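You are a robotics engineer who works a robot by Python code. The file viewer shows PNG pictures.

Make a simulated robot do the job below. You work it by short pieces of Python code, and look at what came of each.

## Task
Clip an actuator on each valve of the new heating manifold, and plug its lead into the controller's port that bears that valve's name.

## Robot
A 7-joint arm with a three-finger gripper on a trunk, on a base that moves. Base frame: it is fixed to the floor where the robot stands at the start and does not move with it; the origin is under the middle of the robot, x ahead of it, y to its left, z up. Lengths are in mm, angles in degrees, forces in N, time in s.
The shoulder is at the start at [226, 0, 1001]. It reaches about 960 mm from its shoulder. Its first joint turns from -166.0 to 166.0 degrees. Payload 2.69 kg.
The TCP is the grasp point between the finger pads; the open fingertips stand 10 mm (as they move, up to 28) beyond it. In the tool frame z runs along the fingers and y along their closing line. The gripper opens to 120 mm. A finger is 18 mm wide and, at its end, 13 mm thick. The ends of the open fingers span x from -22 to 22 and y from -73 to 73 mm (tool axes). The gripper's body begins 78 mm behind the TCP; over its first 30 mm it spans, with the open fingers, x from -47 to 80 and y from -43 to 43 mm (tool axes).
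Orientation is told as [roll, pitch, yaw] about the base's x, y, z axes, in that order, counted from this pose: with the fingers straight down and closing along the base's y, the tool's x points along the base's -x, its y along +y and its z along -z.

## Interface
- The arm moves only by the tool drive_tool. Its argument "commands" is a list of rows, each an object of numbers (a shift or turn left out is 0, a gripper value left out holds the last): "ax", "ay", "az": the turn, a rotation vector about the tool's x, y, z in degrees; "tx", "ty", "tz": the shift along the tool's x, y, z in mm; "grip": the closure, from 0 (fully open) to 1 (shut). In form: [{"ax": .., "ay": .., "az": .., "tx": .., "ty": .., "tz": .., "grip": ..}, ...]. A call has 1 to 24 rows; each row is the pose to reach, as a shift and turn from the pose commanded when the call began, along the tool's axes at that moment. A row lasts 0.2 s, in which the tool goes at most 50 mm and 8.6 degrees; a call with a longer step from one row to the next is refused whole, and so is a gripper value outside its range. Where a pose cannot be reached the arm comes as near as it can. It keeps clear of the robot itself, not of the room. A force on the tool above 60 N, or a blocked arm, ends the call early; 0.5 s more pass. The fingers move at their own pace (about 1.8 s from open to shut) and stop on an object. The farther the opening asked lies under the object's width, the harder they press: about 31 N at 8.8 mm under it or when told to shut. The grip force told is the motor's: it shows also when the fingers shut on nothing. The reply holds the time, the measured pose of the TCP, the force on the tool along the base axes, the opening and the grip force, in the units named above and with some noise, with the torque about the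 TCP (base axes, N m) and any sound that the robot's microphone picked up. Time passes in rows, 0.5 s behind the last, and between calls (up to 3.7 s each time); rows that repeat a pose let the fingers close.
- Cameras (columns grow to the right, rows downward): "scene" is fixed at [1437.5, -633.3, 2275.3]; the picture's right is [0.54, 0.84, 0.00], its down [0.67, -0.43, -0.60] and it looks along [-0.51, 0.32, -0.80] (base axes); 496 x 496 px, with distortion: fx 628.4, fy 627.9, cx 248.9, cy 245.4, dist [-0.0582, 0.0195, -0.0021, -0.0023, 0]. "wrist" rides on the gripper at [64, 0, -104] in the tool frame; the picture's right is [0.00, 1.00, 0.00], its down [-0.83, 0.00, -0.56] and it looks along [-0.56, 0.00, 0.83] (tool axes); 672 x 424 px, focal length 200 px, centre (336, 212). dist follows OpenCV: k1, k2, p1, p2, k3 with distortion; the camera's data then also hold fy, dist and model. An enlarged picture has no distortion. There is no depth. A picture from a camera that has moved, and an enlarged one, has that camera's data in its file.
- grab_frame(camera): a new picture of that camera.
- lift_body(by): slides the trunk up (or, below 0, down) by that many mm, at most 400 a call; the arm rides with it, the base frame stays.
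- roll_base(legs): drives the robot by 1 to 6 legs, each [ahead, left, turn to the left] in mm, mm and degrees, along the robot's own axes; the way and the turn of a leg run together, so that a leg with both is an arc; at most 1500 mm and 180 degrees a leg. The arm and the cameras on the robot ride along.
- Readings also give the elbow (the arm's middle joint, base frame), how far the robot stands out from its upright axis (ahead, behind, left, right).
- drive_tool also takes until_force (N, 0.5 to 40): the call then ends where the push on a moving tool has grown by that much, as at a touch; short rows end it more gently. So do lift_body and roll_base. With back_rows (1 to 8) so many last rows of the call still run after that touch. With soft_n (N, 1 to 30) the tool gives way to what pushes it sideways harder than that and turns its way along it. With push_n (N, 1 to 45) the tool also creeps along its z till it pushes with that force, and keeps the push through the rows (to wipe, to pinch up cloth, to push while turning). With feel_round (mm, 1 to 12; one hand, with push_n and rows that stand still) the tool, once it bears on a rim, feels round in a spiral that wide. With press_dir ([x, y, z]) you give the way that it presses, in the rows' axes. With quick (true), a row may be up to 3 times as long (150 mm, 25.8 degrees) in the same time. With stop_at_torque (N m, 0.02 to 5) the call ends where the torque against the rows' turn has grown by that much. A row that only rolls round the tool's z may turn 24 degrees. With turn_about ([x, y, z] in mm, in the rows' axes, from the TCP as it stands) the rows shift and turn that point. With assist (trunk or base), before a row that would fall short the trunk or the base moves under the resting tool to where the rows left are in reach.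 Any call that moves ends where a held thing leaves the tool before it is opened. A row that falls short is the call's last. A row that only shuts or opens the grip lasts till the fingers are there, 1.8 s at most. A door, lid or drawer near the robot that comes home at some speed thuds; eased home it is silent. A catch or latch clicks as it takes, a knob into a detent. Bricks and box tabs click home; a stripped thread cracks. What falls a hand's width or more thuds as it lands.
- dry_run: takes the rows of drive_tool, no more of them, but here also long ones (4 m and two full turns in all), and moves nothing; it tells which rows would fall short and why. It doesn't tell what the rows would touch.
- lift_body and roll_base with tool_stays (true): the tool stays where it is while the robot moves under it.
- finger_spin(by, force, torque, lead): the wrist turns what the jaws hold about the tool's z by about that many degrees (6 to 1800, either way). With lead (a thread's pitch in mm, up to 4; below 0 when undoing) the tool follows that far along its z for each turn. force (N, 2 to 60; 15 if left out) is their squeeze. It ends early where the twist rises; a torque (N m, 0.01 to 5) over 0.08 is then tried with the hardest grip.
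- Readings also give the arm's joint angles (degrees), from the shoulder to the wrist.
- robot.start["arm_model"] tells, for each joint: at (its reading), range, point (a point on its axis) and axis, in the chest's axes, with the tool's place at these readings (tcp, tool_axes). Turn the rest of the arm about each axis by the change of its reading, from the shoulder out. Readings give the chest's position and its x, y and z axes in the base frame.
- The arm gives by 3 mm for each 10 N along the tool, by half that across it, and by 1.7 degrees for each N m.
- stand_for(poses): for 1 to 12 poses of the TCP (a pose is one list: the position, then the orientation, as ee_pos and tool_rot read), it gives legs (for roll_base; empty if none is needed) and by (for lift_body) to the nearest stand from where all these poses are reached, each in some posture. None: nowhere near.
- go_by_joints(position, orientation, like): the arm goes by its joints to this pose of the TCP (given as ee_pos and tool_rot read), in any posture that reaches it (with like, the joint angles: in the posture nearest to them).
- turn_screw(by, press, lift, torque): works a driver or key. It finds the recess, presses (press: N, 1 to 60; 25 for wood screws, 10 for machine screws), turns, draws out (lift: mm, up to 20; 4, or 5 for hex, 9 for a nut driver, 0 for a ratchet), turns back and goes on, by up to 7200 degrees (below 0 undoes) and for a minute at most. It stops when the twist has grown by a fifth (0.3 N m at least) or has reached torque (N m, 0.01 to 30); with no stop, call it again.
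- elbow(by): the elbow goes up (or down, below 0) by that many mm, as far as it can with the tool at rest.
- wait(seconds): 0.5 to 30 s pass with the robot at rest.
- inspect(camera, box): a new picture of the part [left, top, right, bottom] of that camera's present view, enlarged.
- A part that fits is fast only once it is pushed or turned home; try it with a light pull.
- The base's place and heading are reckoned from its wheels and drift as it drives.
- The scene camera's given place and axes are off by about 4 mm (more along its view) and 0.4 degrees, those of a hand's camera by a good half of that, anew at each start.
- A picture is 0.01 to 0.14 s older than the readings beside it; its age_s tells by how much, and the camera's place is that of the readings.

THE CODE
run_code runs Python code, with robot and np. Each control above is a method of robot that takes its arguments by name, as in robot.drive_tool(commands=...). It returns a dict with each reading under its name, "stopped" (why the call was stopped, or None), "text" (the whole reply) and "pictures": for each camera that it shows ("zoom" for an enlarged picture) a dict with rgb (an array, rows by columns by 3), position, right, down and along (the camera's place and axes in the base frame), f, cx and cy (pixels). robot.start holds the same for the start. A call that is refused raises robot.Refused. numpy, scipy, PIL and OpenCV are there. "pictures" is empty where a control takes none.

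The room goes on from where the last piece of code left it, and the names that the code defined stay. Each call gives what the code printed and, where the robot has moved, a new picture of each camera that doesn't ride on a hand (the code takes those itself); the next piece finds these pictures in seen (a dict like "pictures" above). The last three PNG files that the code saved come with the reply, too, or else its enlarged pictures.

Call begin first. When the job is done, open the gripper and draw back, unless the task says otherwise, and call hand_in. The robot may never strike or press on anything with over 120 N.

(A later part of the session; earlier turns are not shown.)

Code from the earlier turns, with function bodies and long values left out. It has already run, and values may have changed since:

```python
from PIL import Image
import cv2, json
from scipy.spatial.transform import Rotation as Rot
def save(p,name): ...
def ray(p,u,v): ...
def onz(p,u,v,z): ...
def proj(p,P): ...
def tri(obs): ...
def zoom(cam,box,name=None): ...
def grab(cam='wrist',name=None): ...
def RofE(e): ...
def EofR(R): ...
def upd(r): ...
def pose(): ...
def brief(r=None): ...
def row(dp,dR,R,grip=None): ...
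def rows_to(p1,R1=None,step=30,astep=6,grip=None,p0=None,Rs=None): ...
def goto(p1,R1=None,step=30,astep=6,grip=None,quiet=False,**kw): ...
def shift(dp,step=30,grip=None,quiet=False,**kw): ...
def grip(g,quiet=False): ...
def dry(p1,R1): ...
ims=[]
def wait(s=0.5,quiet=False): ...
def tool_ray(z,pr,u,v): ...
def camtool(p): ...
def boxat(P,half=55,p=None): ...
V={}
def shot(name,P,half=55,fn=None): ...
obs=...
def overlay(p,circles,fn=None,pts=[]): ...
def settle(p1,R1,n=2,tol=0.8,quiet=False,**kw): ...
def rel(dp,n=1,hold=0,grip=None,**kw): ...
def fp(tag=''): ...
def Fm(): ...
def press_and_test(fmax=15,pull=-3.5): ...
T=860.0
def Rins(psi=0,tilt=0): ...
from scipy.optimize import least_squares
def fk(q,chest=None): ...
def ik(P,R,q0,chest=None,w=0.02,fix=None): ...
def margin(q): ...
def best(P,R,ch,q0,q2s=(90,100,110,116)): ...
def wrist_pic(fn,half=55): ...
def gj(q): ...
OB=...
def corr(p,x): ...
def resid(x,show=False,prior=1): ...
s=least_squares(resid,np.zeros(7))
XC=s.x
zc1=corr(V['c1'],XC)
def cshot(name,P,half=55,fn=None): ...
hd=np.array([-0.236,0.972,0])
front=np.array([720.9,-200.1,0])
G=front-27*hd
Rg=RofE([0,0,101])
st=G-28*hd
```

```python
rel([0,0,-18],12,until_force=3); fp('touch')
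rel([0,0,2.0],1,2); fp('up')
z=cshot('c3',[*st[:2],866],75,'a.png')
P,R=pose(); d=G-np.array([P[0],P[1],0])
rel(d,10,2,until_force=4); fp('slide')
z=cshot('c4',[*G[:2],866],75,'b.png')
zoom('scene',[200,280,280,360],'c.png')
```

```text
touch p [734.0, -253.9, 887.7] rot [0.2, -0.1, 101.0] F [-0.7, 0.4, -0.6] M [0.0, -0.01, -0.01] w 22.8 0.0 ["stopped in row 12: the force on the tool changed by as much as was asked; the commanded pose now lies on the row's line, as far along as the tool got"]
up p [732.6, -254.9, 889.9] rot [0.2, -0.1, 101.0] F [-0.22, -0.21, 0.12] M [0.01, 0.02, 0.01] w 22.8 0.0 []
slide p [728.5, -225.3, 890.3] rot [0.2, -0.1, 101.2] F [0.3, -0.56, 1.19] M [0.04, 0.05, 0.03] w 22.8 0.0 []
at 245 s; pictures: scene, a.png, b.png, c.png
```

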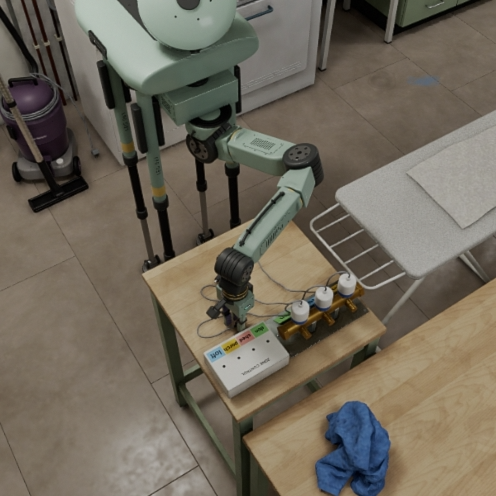

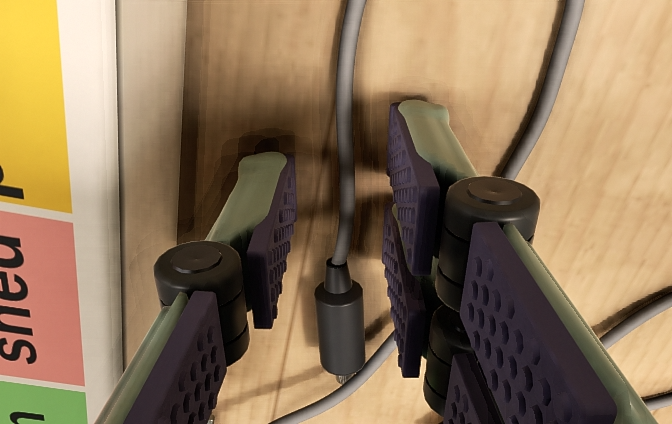

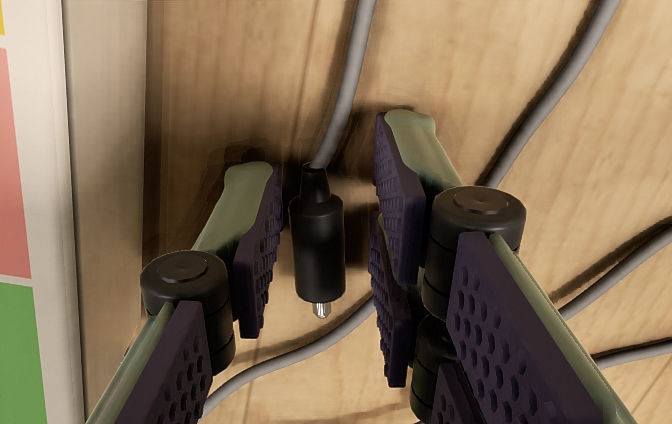

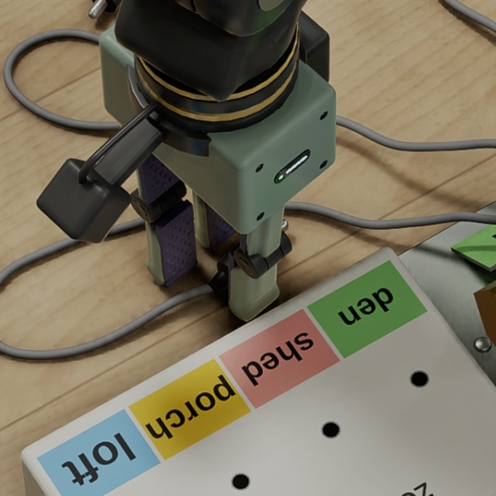

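```python
Ps=[];Rs=[]
for k,z in V.items():
    if 'pose' in z:
        q=corr(z,XC); P,R=z['pose']; Ps.append(R.T@(q['position']-P)); Rs.append(R.T@np.array([q['right'],q['down'],q['along']]).T)
CP=np.mean(Ps,0); CR=Rot.from_matrix(np.array(Rs)).mean().as_matrix(); print(CP,np.std(Ps,0),CR)
def tcam(z):
    return dict(position=CP,right=CR[:,0],down=CR[:,1],along=CR[:,2],f=z['f']*(1+XC[6]/100),cx=z['cx'],cy=z['cy'],rgb=z['rgb'])
for (z,pr),pts in zip(ims,[[(311,103,9),(361,55,22),(356,151,-4)],[(918-672,103,9),(1100-672,55,22),(1088-672,151,-4)]]):
    for u,v,x in pts:
        o,d=ray(tcam(z),u,v); print(o+d*(x-o[0])/d[0])
t=tcam(V['c4']); zz=pose()[0][2]-(T+6.8)
for n,uv in dict(end=(313,167),rearL=(290,207),rearR=(343,207),frontL=(296,291),frontR=(346,291),tip=(322,317)).items(): print(n,onz(t,*uv,zz))
for uv,x in [((281,165),9),((377,113),22),((374,213),-4),((369,268),-22)]:
    o,d=ray(t,*uv); print(uv,o+d*(x-o[0])/d[0])
def big(z,box,s=3):
    l,t_,r,b=box; return cv2.resize(z['rgb'][t_:b,l:r],None,fx=s,fy=s,interpolation=cv2.INTER_CUBIC)
z=zoom('wrist',[336-56,175,336+56,246],'a.png')
```

```text
[  63.46    3.53 -107.06] [0.9  0.9  0.68] [[-0.   -0.83 -0.56]
 [ 1.    0.   -0.01]
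 [ 0.01 -0.56  0.83]]
[ 9.   -4.41 28.66]
[22.    8.82 28.81]
[-4.    8.01 25.8 ]
[  9.   -22.06  28.52]
[22.   26.08 28.94]
[-4.   24.84 25.93]
end [10.47 -1.6  23.5 ]
rearL [-0.36 -7.68 23.5 ]
rearR [-0.31  5.9  23.5 ]
frontL [-26.49  -7.02  23.5 ]
frontR [-26.41   7.09  23.5 ]
tip [-35.65   0.25  23.5 ]
(281, 165) [ 9.   -9.92 28.4 ]
(377, 113) [22.   13.9  29.22]
(374, 213) [-4.   14.22 27.52]
(369, 268) [-22.    13.66  28.71]
at 245 s; pictures: a.png
```

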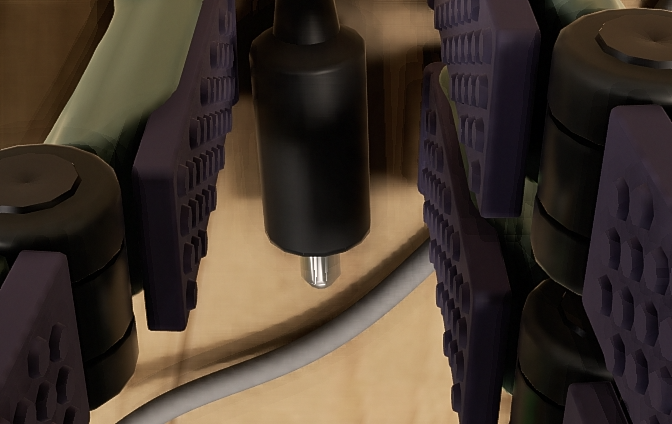

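```python
CP=CP+np.array([0,-2.0,-0.5])
P,R=pose()
rel(R@np.array([0,-2,0])+[0,0,-1.8],2,3); fp()
grip(0.87,True); fp()
grip(1.0,True); wait(0.5,True); fp()
z=zoom('wrist',[336-72,160,336+72,251],'a.png')
rel([0,0,20],5,2); fp()
z=zoom('wrist',[336-72,160,336+72,251],'b.png'); V['g1']=z
zoom('scene',[200,280,280,360],'c.png')
```

```text
p [731.8, -225.3, 887.6] rot [0.2, -0.2, 101.2] F [-0.5, 0.3, 1.62] M [0.01, 0.01, -0.02] w 22.8 0.0 []
 p [731.8, -225.5, 887.6] rot [0.2, -0.2, 101.2] F [-0.29, 0.54, 0.6] M [0.03, -0.03, -0.02] w 15.3 0.1 []
 p [731.8, -225.4, 887.5] rot [0.2, -0.2, 101.2] F [0.16, 0.1, 0.07] M [0.0, -0.03, -0.02] w 13.6 31.2 []
 p [730.3, -225.8, 907.4] rot [0.2, -0.1, 101.2] F [0.09, -0.12, 0.27] M [-0.01, -0.02, -0.06] w 14.1 30.8 []
at 249 s; pictures: scene, a.png, b.png, c.png
```

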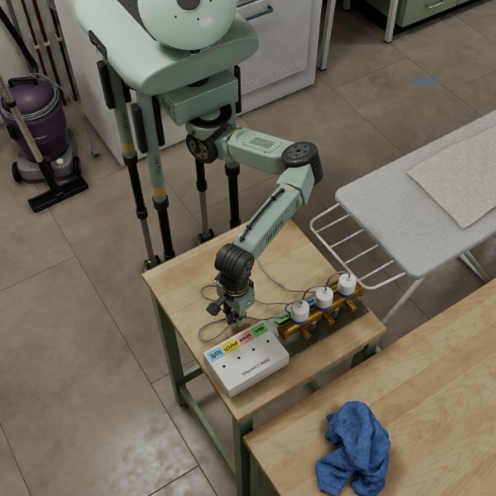

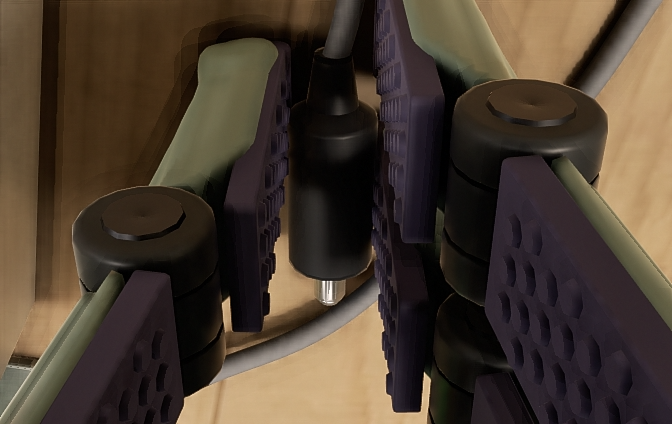

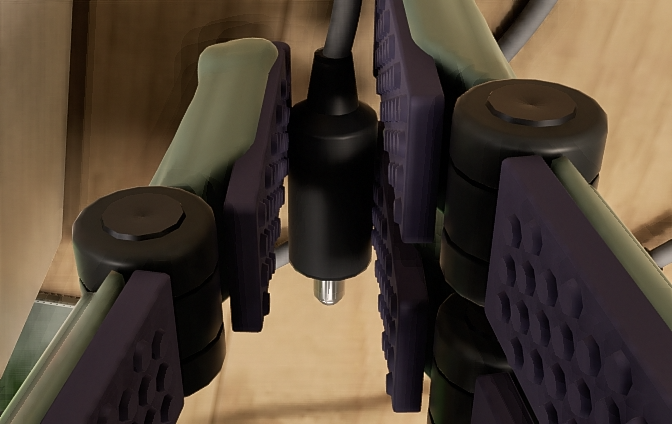

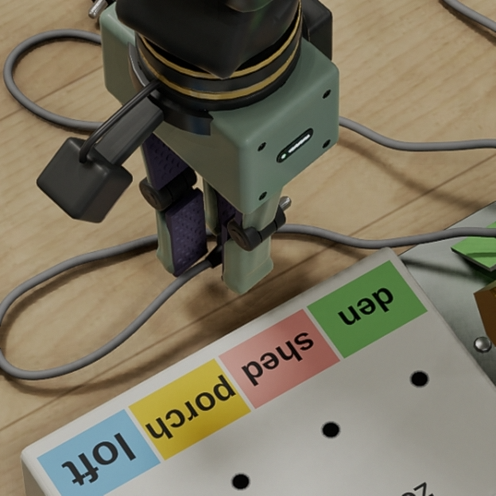

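```python
goto([725,-260,980],RofE([0,0,90]),step=15,quiet=True); fp()
goto([720,-280,1030],RofE([0,0,0]),step=15,astep=6,quiet=True); fp()
za_=zoom('scene',[150,200,380,430])
goto([730,-280,1040],RofE([0,0,-100]),step=15,astep=6,quiet=True); fp()
zb_=zoom('scene',[150,200,380,430])
Image.fromarray(np.hstack([za_['rgb'],zb_['rgb']])).save('a.png')
grab('wrist','b.png')
```

```text
p [724.7, -260.7, 983.5] rot [-0.2, 0.1, 90.0] F [0.5, 0.3, -0.6] M [-0.02, 0.02, -0.01] w 13.8 30.8 []
 p [719.8, -278.4, 1027.8] rot [-0.3, 0.0, 0.2] F [-0.4, -0.2, -0.7] M [0.01, 0.0, 0.0] w 13.8 31.5 []
 p [731.2, -279.2, 1039.6] rot [0.0, 0.4, -100.4] F [0.2, 0.0, -0.4] M [-0.01, 0.02, 0.01] w 13.8 31.4 []
at 259 s; pictures: scene, a.png, b.png
```

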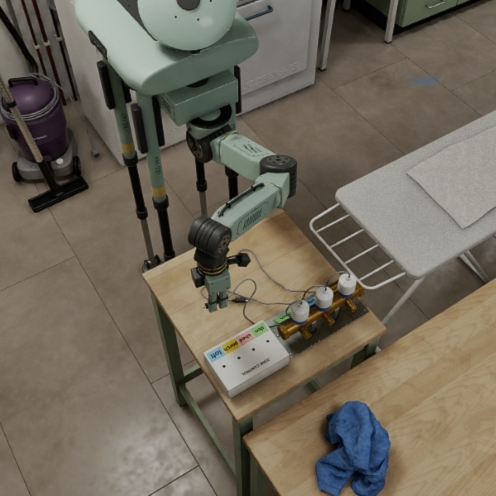

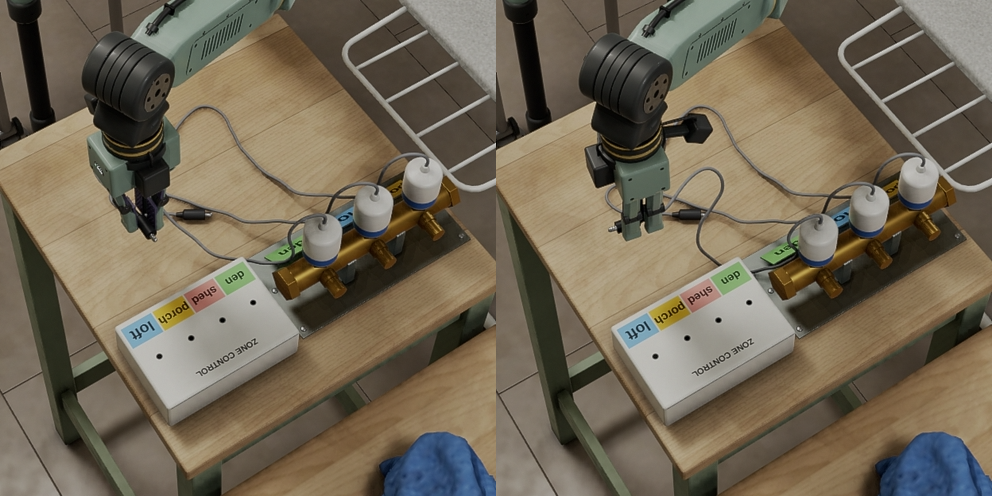

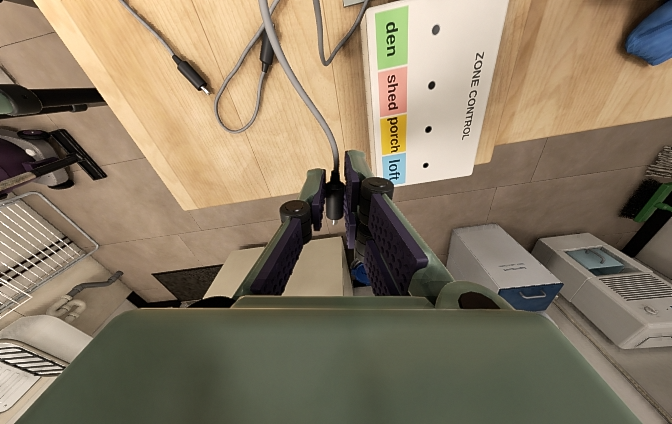

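```python
goto([780,-270,1030],Rins(),step=15,astep=5,quiet=True); fp()
za_=zoom('scene',[150,200,380,430])
goto([812,-225,995],Rins(),step=10,quiet=True); fp()
zb_=zoom('scene',[150,200,380,430])
Image.fromarray(np.hstack([za_['rgb'],zb_['rgb']])).save('a.png')
grab('wrist','b.png')
z=zoom('wrist',[336-72,160,336+72,251],'c.png'); V['g2']=z
```

```text
p [778.8, -271.1, 1029.5] rot [-57.6, 89.7, 122.5] F [0.8, 0.3, 0.6] M [-0.01, -0.04, 0.0] w 13.8 31.0 []
 p [812.4, -225.1, 993.3] rot [142.6, 89.6, -37.1] F [0.0, 0.3, -0.5] M [0.01, -0.03, 0.0] w 13.8 30.5 []
at 265 s; pictures: scene, a.png, b.png, c.png
```

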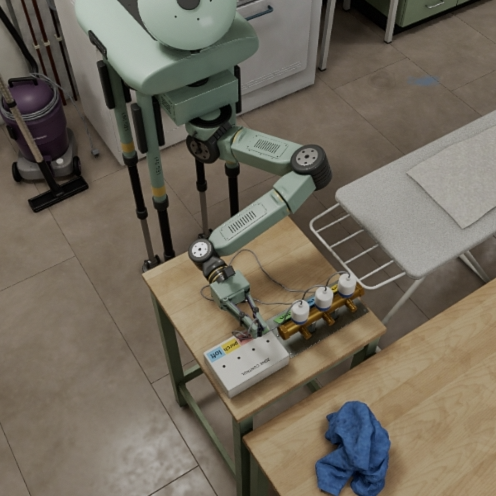

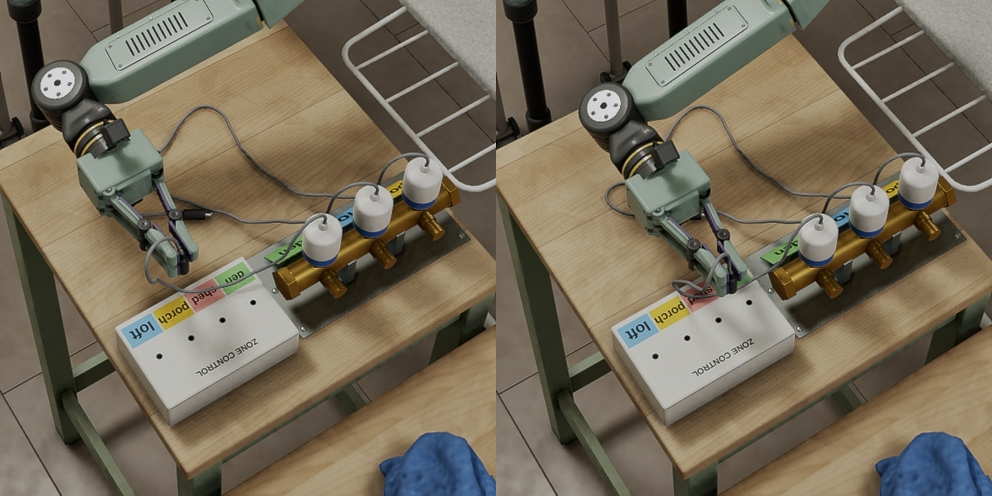

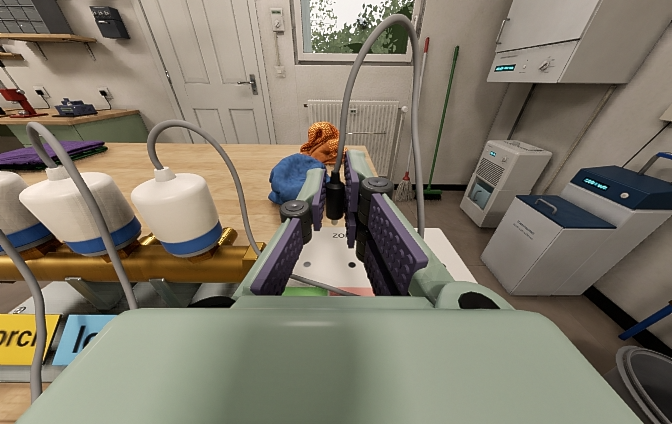

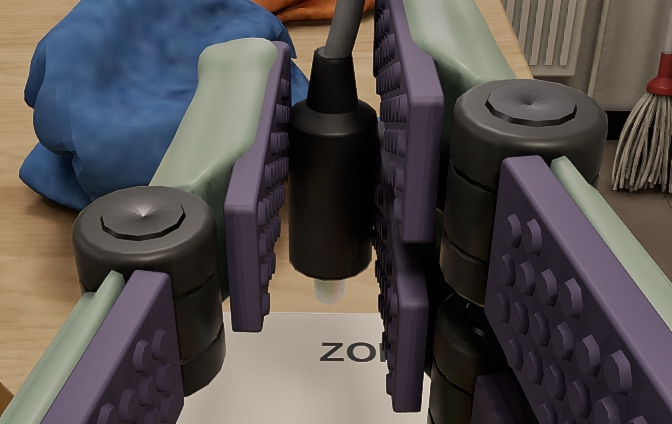

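```python
def two(fn,box=[150,200,380,430]):
    a=zoom('scene',box); w=grab('wrist')
    Image.fromarray(np.hstack([a['rgb'][36:460],w['rgb']])).save(fn)
goto([720,-280,1050],Rins(),step=15,quiet=True); fp(); two('a.png')
goto([660,-330,1070],Rins(),step=10,quiet=True,until_force=3); fp(); two('b.png'); brief()
```

```text
p [719.9, -279.0, 1052.9] rot [-21.0, 89.7, 159.0] F [-0.5, -1.1, -0.2] M [0.0, -0.04, 0.0] w 13.8 30.8 []
 p [660.8, -329.8, 1070.0] rot [103.8, 89.8, -76.6] F [-0.3, 0.4, -0.8] M [-0.02, -0.01, 0.0] w 14.0 31.0 []
t 271.5 p [660.8, -329.8, 1070.0] rot [103.8, 89.8, -76.6] F [-0.3, 0.4, -0.8] M [-0.02, -0.01, 0.0] w 14.0 31.0 stop None
   q [-5.9, 116.4, 92.0, 125.9, -28.8, -115.1, 71.5] elb [551.0, -2.7, 1160.2]
   > joints allow a turn about the tool's z of: [100.0, -240.0]
at 271 s; pictures: scene, a.png, b.png
```

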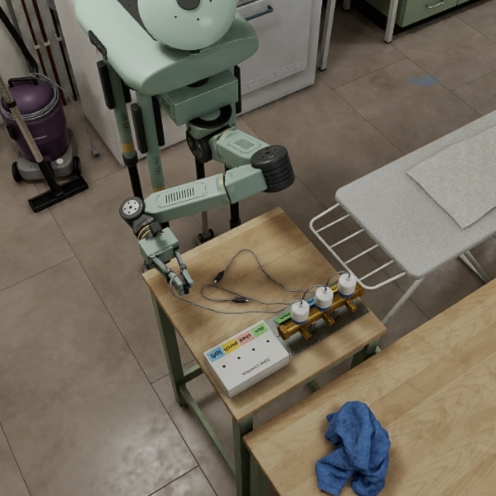

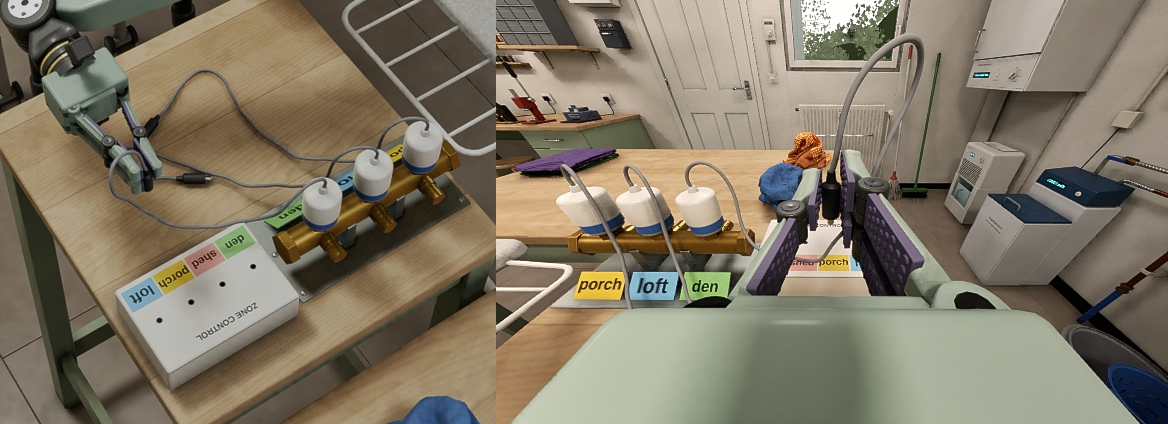

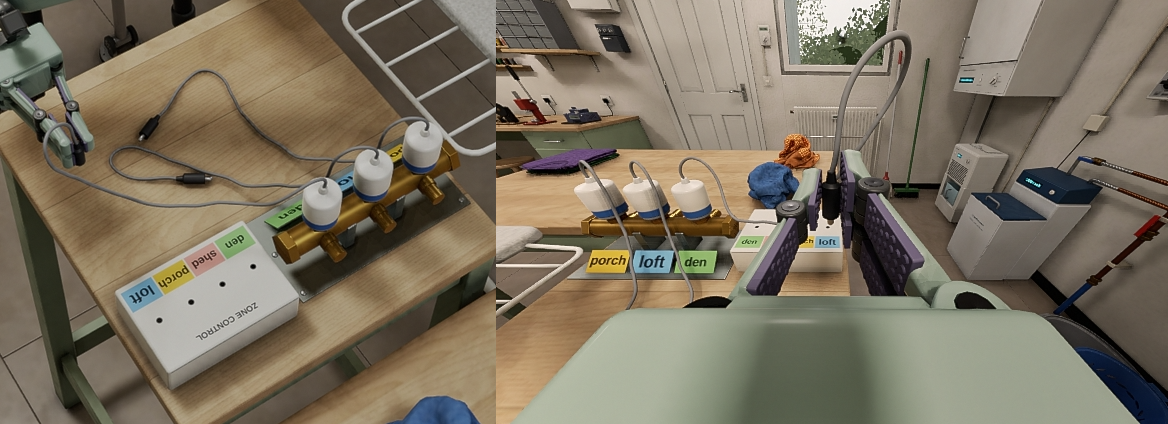

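```python
goto([680,-260,1010],Rins(),step=12,quiet=True); fp()
goto([690,-205,962],Rins(),step=10,quiet=True); fp(); two('a.png')
goto([760,-201,962],Rins(),step=8,quiet=True,until_force=3); fp(); two('b.png'); brief()
```

```text
p [680.1, -259.3, 1010.4] rot [129.4, 89.8, -50.7] F [0.1, 0.7, 0.5] M [0.02, 0.02, -0.02] w 14.0 30.7 []
 p [688.5, -204.8, 960.6] rot [-11.8, 89.7, 168.4] F [-0.5, 0.0, -0.5] M [0.01, 0.04, 0.04] w 14.0 31.8 []
 p [759.4, -202.0, 962.4] rot [119.8, 89.8, -60.0] F [0.1, -0.2, 0.3] M [0.01, -0.02, -0.01] w 14.0 30.9 []
t 278.9 p [759.4, -202.0, 962.4] rot [119.8, 89.8, -60.0] F [0.1, -0.2, 0.3] M [0.01, -0.02, -0.01] w 14.0 30.9 stop None
   q [-27.2, 109.1, 106.4, 131.0, -8.7, -99.3, 64.9] elb [547.4, 129.3, 1110.0]
   > joints allow a turn about the tool's z of: [120.0, -320.0]
at 279 s; pictures: scene, a.png, b.png
```

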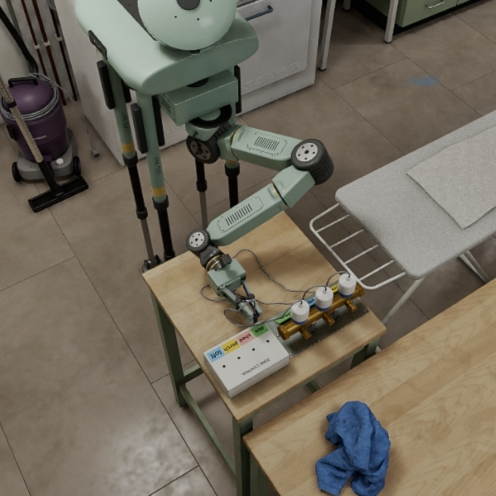

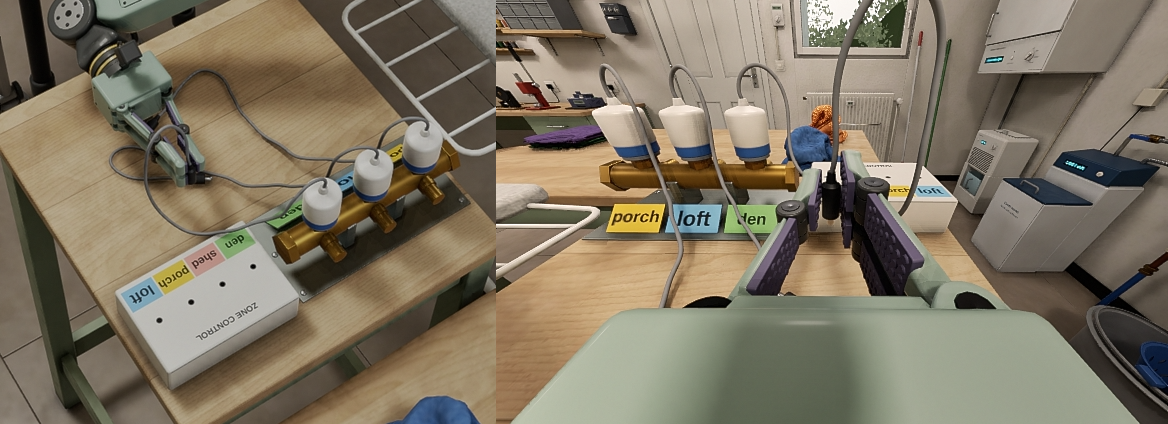

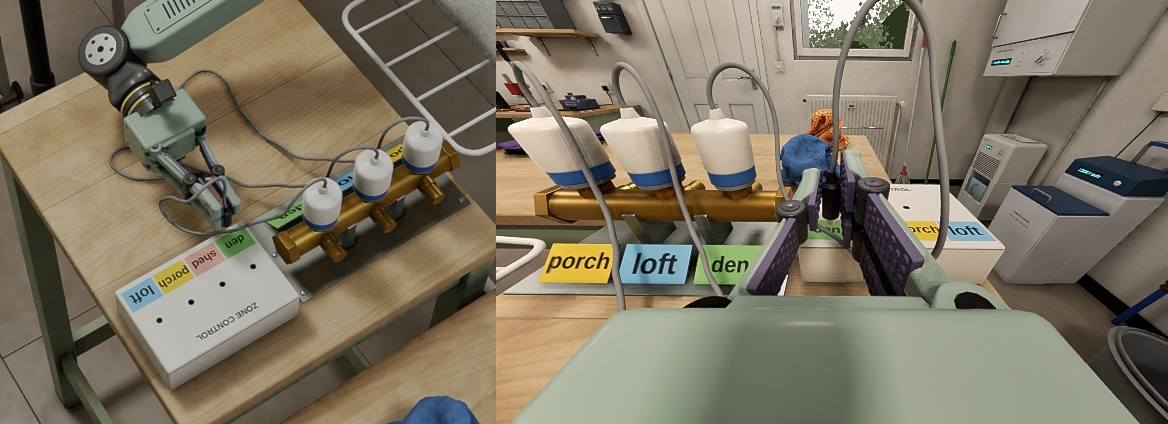

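```python
PORT={'den':np.array([832.8,-201.0,912.5]),'porch':np.array([833.0,-285.2,912.5]),'loft':np.array([833.0,-327.4,912.5])}
t=tcam(V['g2'])
for n,uv in dict(end=(333,52),rearL=(289,118),rearR=(378,118),frontL=(289,258),frontR=(371,258),tip=(329,303)).items(): print(n,onz(t,*uv,20.5))
tp=np.array([812.3,-201,956])
goto(tp,Rins(),step=6,quiet=True,until_force=3); fp()
settle(tp,Rins(),1,quiet=True); wait(0.5,True); fp()
def pinshot(fn=None):
    z=zoom('wrist',[336-56,195,336+56,266],fn); z['pose']=pose(); return z
z=pinshot('a.png'); V['i1']=z
two('b.png')
```

```text
end [10.44  0.   20.5 ]
rearL [-0.29 -6.76 20.5 ]
rearR [-0.24  6.86 20.5 ]
frontL [-26.49  -7.52  20.5 ]
frontR [-26.42   6.34  20.5 ]
tip [-36.06  -0.8   20.5 ]
 p [813.1, -201.4, 956.5] rot [-24.2, 89.6, 155.5] F [-0.6, 0.4, 0.3] M [0.03, 0.04, 0.01] w 14.0 30.8 []
 p [813.0, -200.2, 956.1] rot [-142.2, 89.6, 37.4] F [-0.33, -0.15, -0.68] M [0.0, 0.0, 0.03] w 14.0 30.9 []
at 283 s; pictures: scene, a.png, b.png
```

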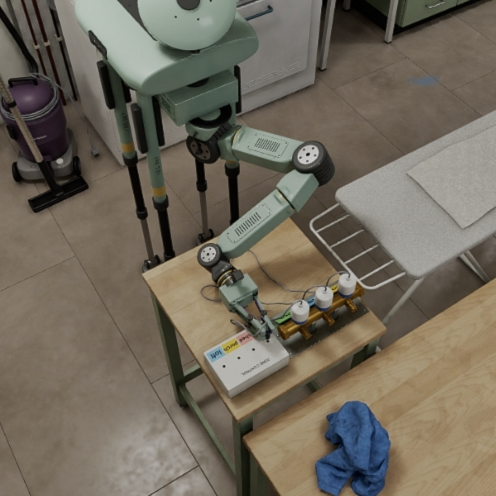

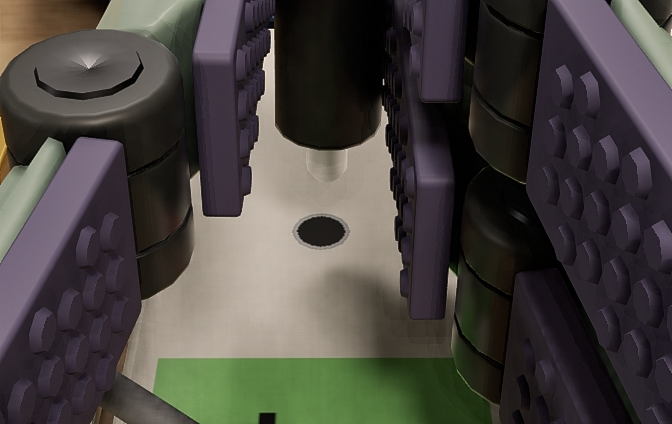

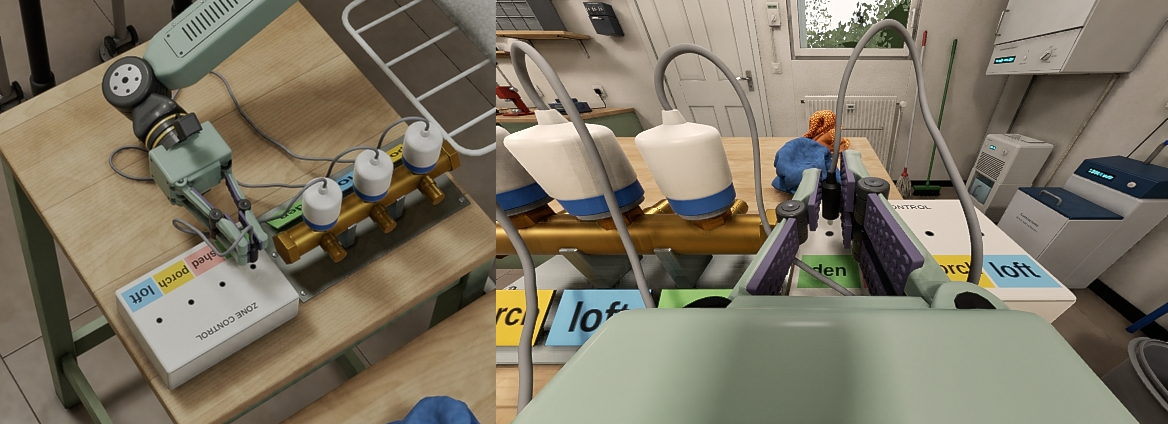

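```python
def onx(t,u,v,x):
    o,d=ray(t,u,v); return o+d*(x-o[0])/d[0]
t=tcam(V['i1']); P,R=pose()
print('port',onx(t,321,231,912.5-P[2]), 'pin',onz(t,327,168,20.5),onz(t,327,182,20.5))
def ovl_pin(z,fn,zc=20.5,yc=-0.6,xs=(-26.4,-35),port=None):
    t=tcam(z); im=z['rgb'].copy()
    for x,r in [(xs[0],7),(xs[1],2.75)]+([] if port is None else [(port,4)]):
        Pp=[proj(t,[x,yc+r*np.cos(a),zc+r*np.sin(a)]) for a in np.linspace(0,2*np.pi,50)]
        cv2.polylines(im,[np.int32(np.array(Pp)*16)],False,(255,0,0),1,cv2.LINE_AA,4)
    Image.fromarray(im).save(fn)
ovl_pin(V['i1'],'a.png',port=912.5-P[2])
```

```text
port [-43.6   -1.64  18.54] pin [-34.13  -0.79  20.5 ] [-36.53  -0.81  20.5 ]
at 283 s; pictures: a.png
```

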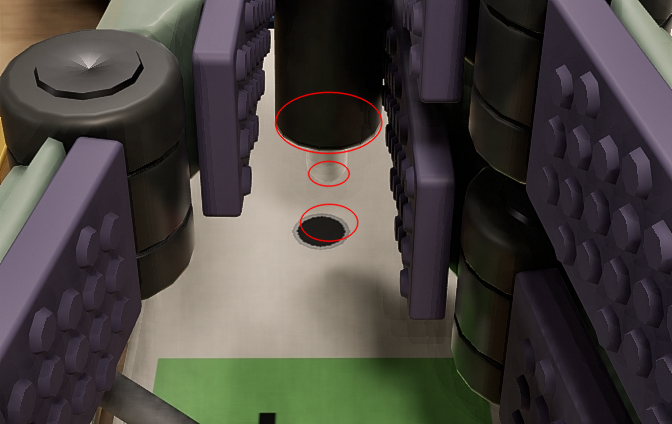

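```python
rel([-1.2,0.85,-5],3,3,until_force=3); fp()
z=pinshot(); V['i2']=z; P,R=pose()
ovl_pin(z,'a.png',yc=-0.8,port=912.5-P[2])
```

```text
p [811.2, -199.1, 951.1] rot [-140.9, 89.6, 38.8] F [0.18, 0.24, 0.04] M [0.01, 0.0, 0.01] w 14.0 31.2 []
at 285 s; pictures: scene, a.png
```

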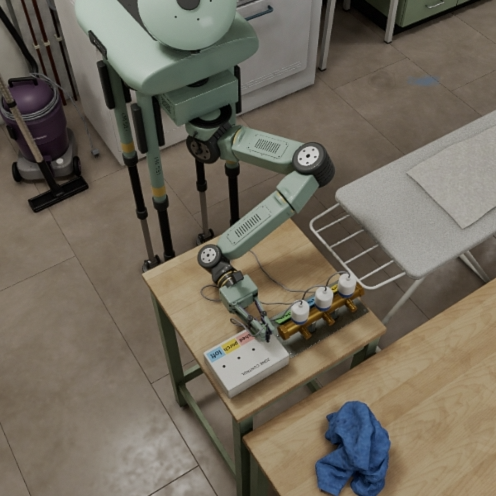

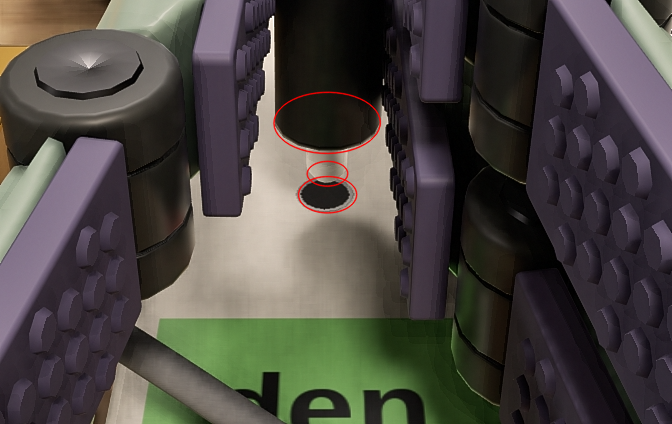

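```python
rel([0,0.2,-15],15,until_force=4); fp()
wait(0.5,True); fp()
z=pinshot('a.png'); V['i3']=z
```

```text
p [811.2, -199.4, 943.5] rot [-165.7, 89.2, 14.0] F [0.3, -0.3, 0.0] M [0.04, 0.01, -0.05] w 14.0 31.0 ["stopped in row 12: the force on the tool changed by as much as was asked; the commanded pose now lies on the row's line, as far along as the tool got"]
 p [811.4, -199.2, 943.7] rot [177.0, 89.7, -3.4] F [2.11, -0.56, -0.36] M [-0.06, -0.11, 0.0] w 14.0 31.0 []
at 288 s; pictures: scene, a.png
```

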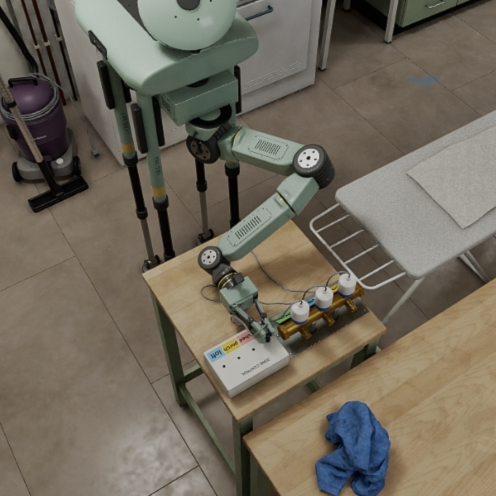

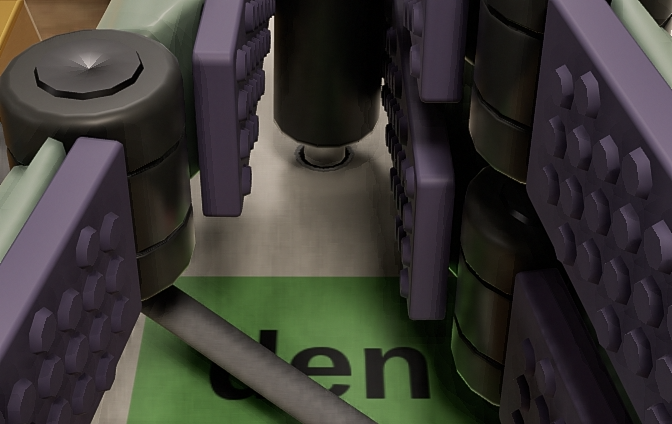

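```python
for i in range(9):
    rel([0,0,-1.5],2,3); fp('down')
    if Fm()[2]>13: break
z=pinshot('a.png'); V['i4']=z
```

```text
down p [811.3, -199.2, 943.6] rot [-175.9, 89.5, 3.8] F [3.24, -0.24, 1.78] M [-0.03, -0.16, -0.04] w 14.0 31.5 []
down p [811.1, -199.1, 943.4] rot [173.4, 89.3, -6.9] F [2.64, -0.83, 4.85] M [-0.02, -0.2, -0.05] w 14.0 30.9 []
down p [812.1, -200.7, 942.7] rot [171.0, 89.3, -9.3] F [2.06, -1.36, 5.22] M [-0.08, -0.22, 0.0] w 14.0 31.5 []
down p [811.8, -197.9, 940.6] rot [177.0, 89.3, -3.3] F [0.5, -0.04, 7.98] M [0.04, -0.16, 0.02] w 14.0 30.9 []
down p [811.5, -199.2, 940.9] rot [177.1, 88.9, -3.2] F [0.4, 0.63, 9.61] M [0.01, -0.23, 0.04] w 14.0 31.4 []
down p [811.4, -199.2, 940.4] rot [176.0, 89.0, -4.3] F [0.81, 0.4, 11.35] M [0.02, -0.27, 0.05] w 14.0 30.7 []
down p [813.2, -200.0, 937.8] rot [175.8, 89.0, -4.5] F [1.14, 0.73, 10.7] M [-0.05, -0.21, 0.07] w 14.0 30.4 []
down p [810.2, -198.8, 936.3] rot [174.7, 89.0, -5.6] F [0.89, 0.54, 10.98] M [-0.01, -0.26, 0.0] w 14.0 30.6 ['heard: snap']
down p [810.1, -198.9, 936.3] rot [176.2, 88.9, -3.8] F [1.64, 1.58, 12.92] M [0.04, -0.29, 0.03] w 14.0 30.7 []
at 298 s; pictures: scene, a.png
```

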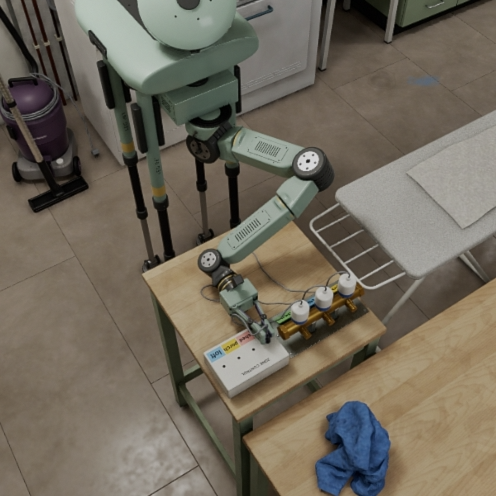

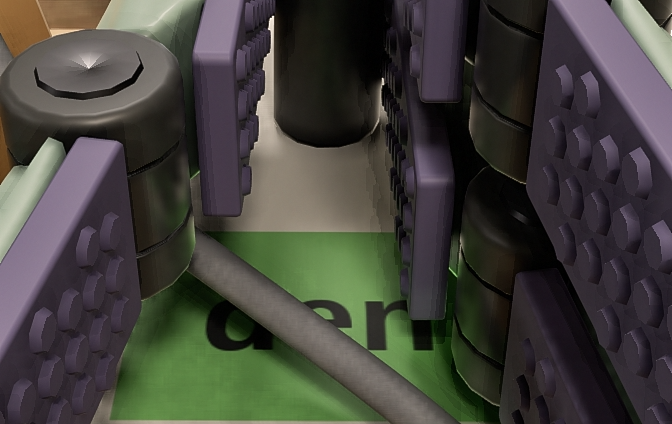

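```python
for i in range(2):
    rel([0,0,-1.5],2,3); fp('down')
z0=pose()[0][2]
for i in range(18):
    d=1.8 if Fm()[2]>5 else 0.7
    rel([0,0,d],2,3); fp('up')
    if Fm()[2]<-2.5 or pose()[0][2]>z0+2.5: break
rel([0,0,-1.5],2,3); fp('relax')
z=pinshot('a.png')
```

```text
down p [810.0, -199.0, 936.2] rot [177.8, 88.5, -2.1] F [-0.22, 3.28, 16.96] M [0.1, -0.3, 0.1] w 14.0 31.2 []
down p [810.1, -198.9, 936.1] rot [175.4, 88.6, -4.7] F [-1.38, 2.08, 18.77] M [0.04, -0.32, 0.06] w 14.0 30.5 []
up p [810.2, -198.9, 936.1] rot [172.7, 88.7, -7.5] F [0.87, 0.85, 14.64] M [0.0, -0.31, 0.03] w 14.0 31.0 []
up p [810.3, -198.9, 936.2] rot [172.5, 88.9, -7.7] F [0.71, 0.73, 12.31] M [0.01, -0.26, 0.03] w 14.0 31.2 []
up p [810.4, -198.9, 936.3] rot [173.0, 89.1, -7.3] F [0.86, 0.64, 8.68] M [0.0, -0.21, 0.03] w 14.0 30.6 []
up p [810.5, -198.9, 936.4] rot [173.0, 89.4, -7.2] F [1.77, 0.76, 5.18] M [-0.03, -0.17, 0.0] w 14.0 31.3 []
up p [810.6, -199.0, 936.5] rot [-177.9, 89.6, 2.0] F [1.32, 0.99, 3.62] M [0.01, -0.08, -0.03] w 14.0 31.4 []
up p [810.7, -198.9, 936.5] rot [-171.5, 89.7, 8.2] F [0.93, 0.57, 2.69] M [0.02, -0.07, 0.02] w 14.0 30.8 []
up p [810.7, -198.9, 936.5] rot [-172.6, 89.7, 7.0] F [0.45, 0.14, 2.7] M [0.0, -0.12, 0.03] w 14.0 31.3 []
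up p [810.7, -198.9, 936.5] rot [-171.9, 89.6, 7.9] F [3.52, -0.07, 0.36] M [-0.03, -0.1, 0.01] w 14.0 31.3 []
up p [812.8, -199.1, 936.0] rot [-74.9, 90.0, 104.8] F [3.02, -0.1, -2.56] M [-0.05, -0.01, 0.02] w 14.0 31.1 []
relax p [812.7, -199.0, 935.9] rot [176.4, 89.9, -4.1] F [2.8, -1.24, 0.81] M [-0.03, -0.06, -0.02] w 14.0 30.8 []
at 311 s; pictures: scene, a.png
```

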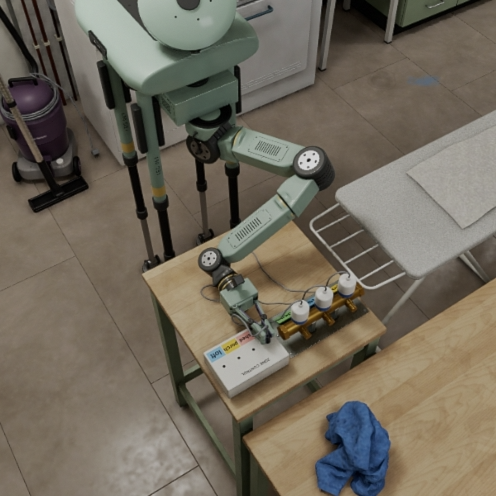

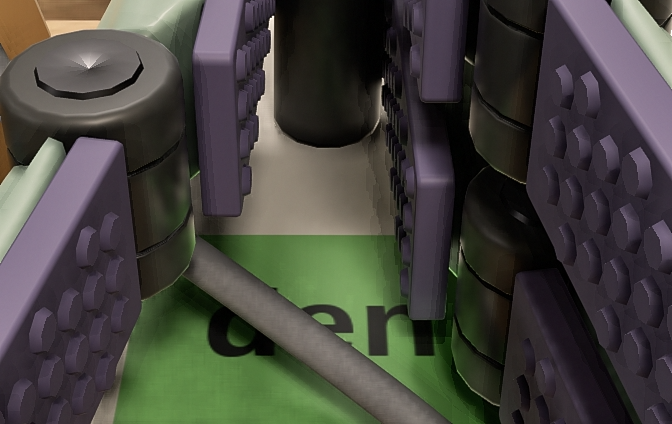

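```python
grip(0.8,True); fp('open')
rel([-3,0,4],2,1,until_force=4); fp()
rel([-35,0,2],8,0,until_force=3); fp(); two('a.png')
rel([-50,0,0],8,0,until_force=3); fp(); two('b.png')
rel([-40,0,5],8,0,until_force=3); fp(); two('c.png')
```

```text
open p [811.6, -197.4, 936.6] rot [172.3, 89.7, -8.0] F [1.24, -0.25, 0.26] M [0.0, -0.02, -0.02] w 23.6 0.0 []
 p [808.4, -199.6, 940.4] rot [-177.8, 89.8, 1.9] F [1.0, -0.3, -0.2] M [-0.01, 0.0, -0.02] w 23.6 0.0 []
 p [772.9, -198.3, 942.7] rot [172.1, 89.8, -8.1] F [-0.5, -0.1, -0.3] M [0.01, -0.02, 0.0] w 23.6 0.1 []
 p [722.7, -198.1, 942.8] rot [174.0, 89.8, -6.4] F [-0.4, 0.5, 0.3] M [-0.01, -0.03, -0.01] w 23.6 0.0 []
 p [684.0, -200.4, 948.8] rot [176.6, 89.8, -3.9] F [-1.6, 0.1, -0.1] M [0.06, -0.01, 0.01] w 23.6 0.1 []
at 319 s; pictures: scene, a.png, b.png, c.png
```

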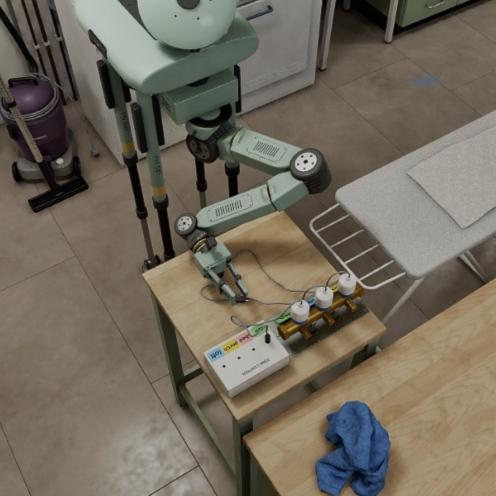

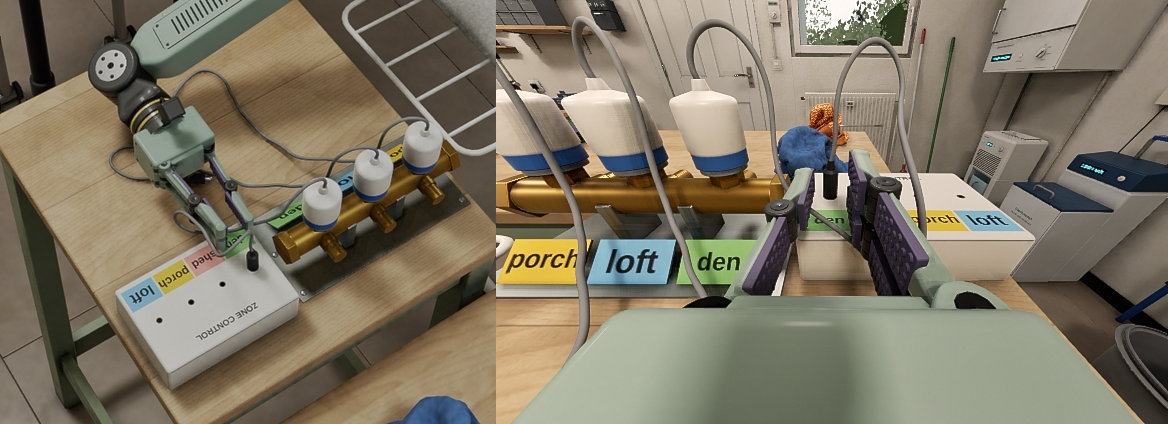

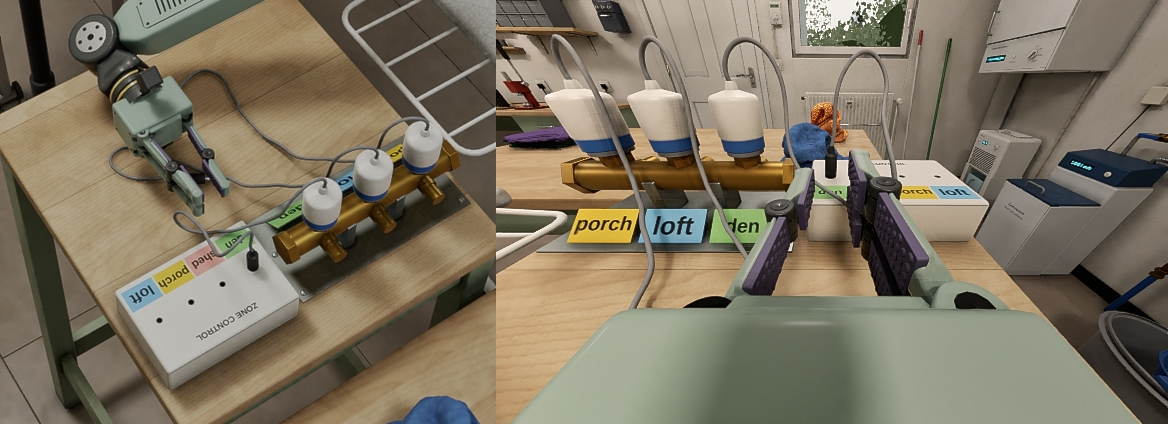

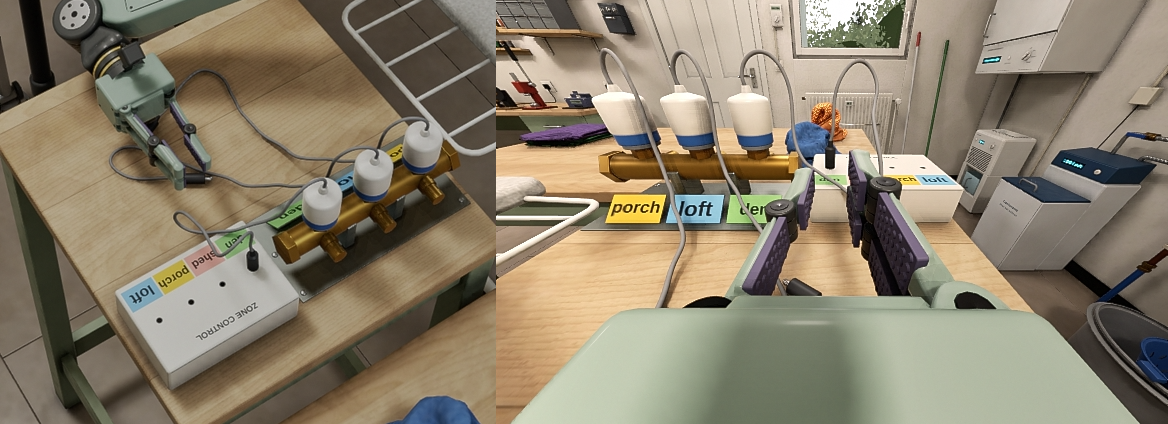

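```python
goto([690,-205,1000],Rins(),step=15,quiet=True); fp()
goto([640,-200,1000],RofE([0,0,-130]),astep=7,quiet=True); fp()
goto([578,-180,945],RofE([0,0,-66]),astep=7,grip=0.7,quiet=True); wait(0.5,True); brief()
z=cshot('A1',[580,-190,866],75,'a.png')
zoom('scene',[130,190,400,430],'b.png')
```

```text
p [688.5, -204.2, 999.9] rot [-178.0, 89.9, 2.2] F [0.9, 0.1, 0.6] M [-0.01, 0.04, 0.01] w 23.6 0.0 []
 p [641.3, -201.1, 1000.0] rot [-0.3, -0.2, -130.0] F [0.3, -0.4, 0.5] M [0.01, 0.02, 0.01] w 23.6 0.0 []
t 326.7 p [577.0, -180.2, 944.8] rot [0.1, -0.2, -65.8] F [-0.4, 0.9, 0.2] M [-0.01, 0.02, 0.0] w 35.3 0.0 stop None
   q [-36.8, 109.8, 73.0, 117.7, -115.3, -94.9, -19.2] elb [512.2, 175.0, 1133.8]
   > mean force: [-0.04, 0.14, 0.37]
at 327 s; pictures: scene, a.png, b.png
```

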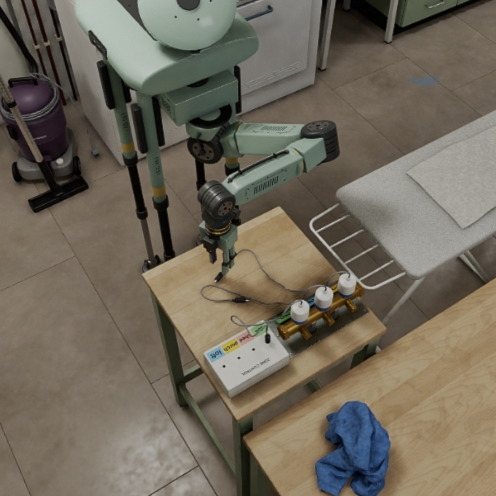

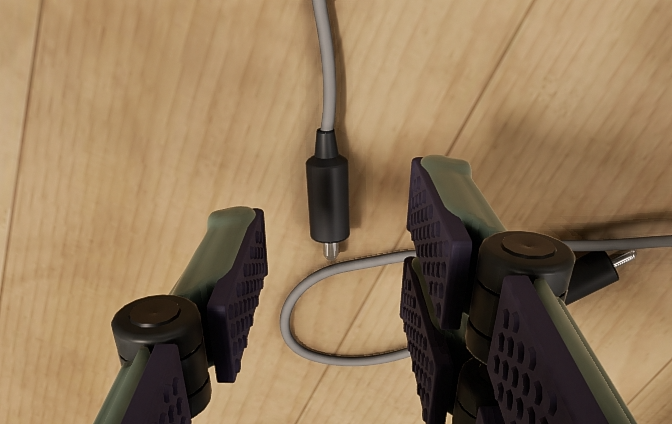

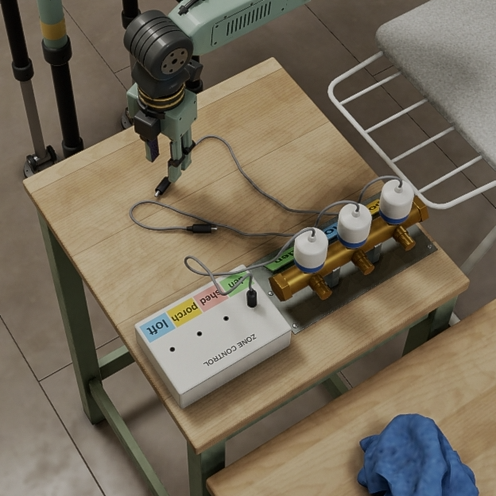

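```python
def plug_in_tool(z,rear,front):
    t=tcam(z); P,R=z['pose']; out=[]
    for uv in (rear,front):
        o,d=ray(t,*uv); o=R@o+P; d=R@d; out.append(o+d*(T+7-o[2])/d[2])
    return out
a,b=plug_in_tool(V['A1'],(327,163),(330,234)); hd=(b-a)/np.linalg.norm(b-a); yaw=np.degrees(np.arctan2(hd[1],hd[0])); print(a,b,np.linalg.norm(b-a),yaw)
G=(a+b)/2-13.8*hd; Rg=RofE([0,0,yaw])
goto([G[0],G[1],908],Rg,grip=0.79,step=8,quiet=True); settle(np.array([G[0],G[1],908]),Rg,1,quiet=True); fp()
rel([0,0,-24],16,until_force=3); fp('touch')
rel([0,0,0.8],1,2); fp('up')
z=zoom('wrist',[336-72,160,336+72,251],'a.png'); z['pose']=pose(); V['A2']=z
```

```text
[ 571.6  -176.92  867.  ] [ 582.73 -199.79  867.  ] 25.440068905228713 -64.04982602335758
 p [571.1, -176.9, 907.4] rot [-0.1, 0.3, -63.8] F [-0.2, 0.7, 0.3] M [0.01, 0.01, -0.04] w 25.6 0.0 []
touch p [569.9, -177.5, 888.3] rot [-0.1, 0.3, -63.8] F [0.1, 0.2, 0.9] M [0.02, -0.04, -0.04] w 25.6 0.0 ["stopped in row 15: the force on the tool changed by as much as was asked; the commanded pose now lies on the row's line, as far along as the tool got"]
up p [570.0, -177.5, 888.3] rot [-0.1, 0.3, -63.8] F [-0.32, 0.02, 0.25] M [0.01, -0.04, 0.04] w 25.6 0.0 []
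at 333 s; pictures: scene, a.png
```

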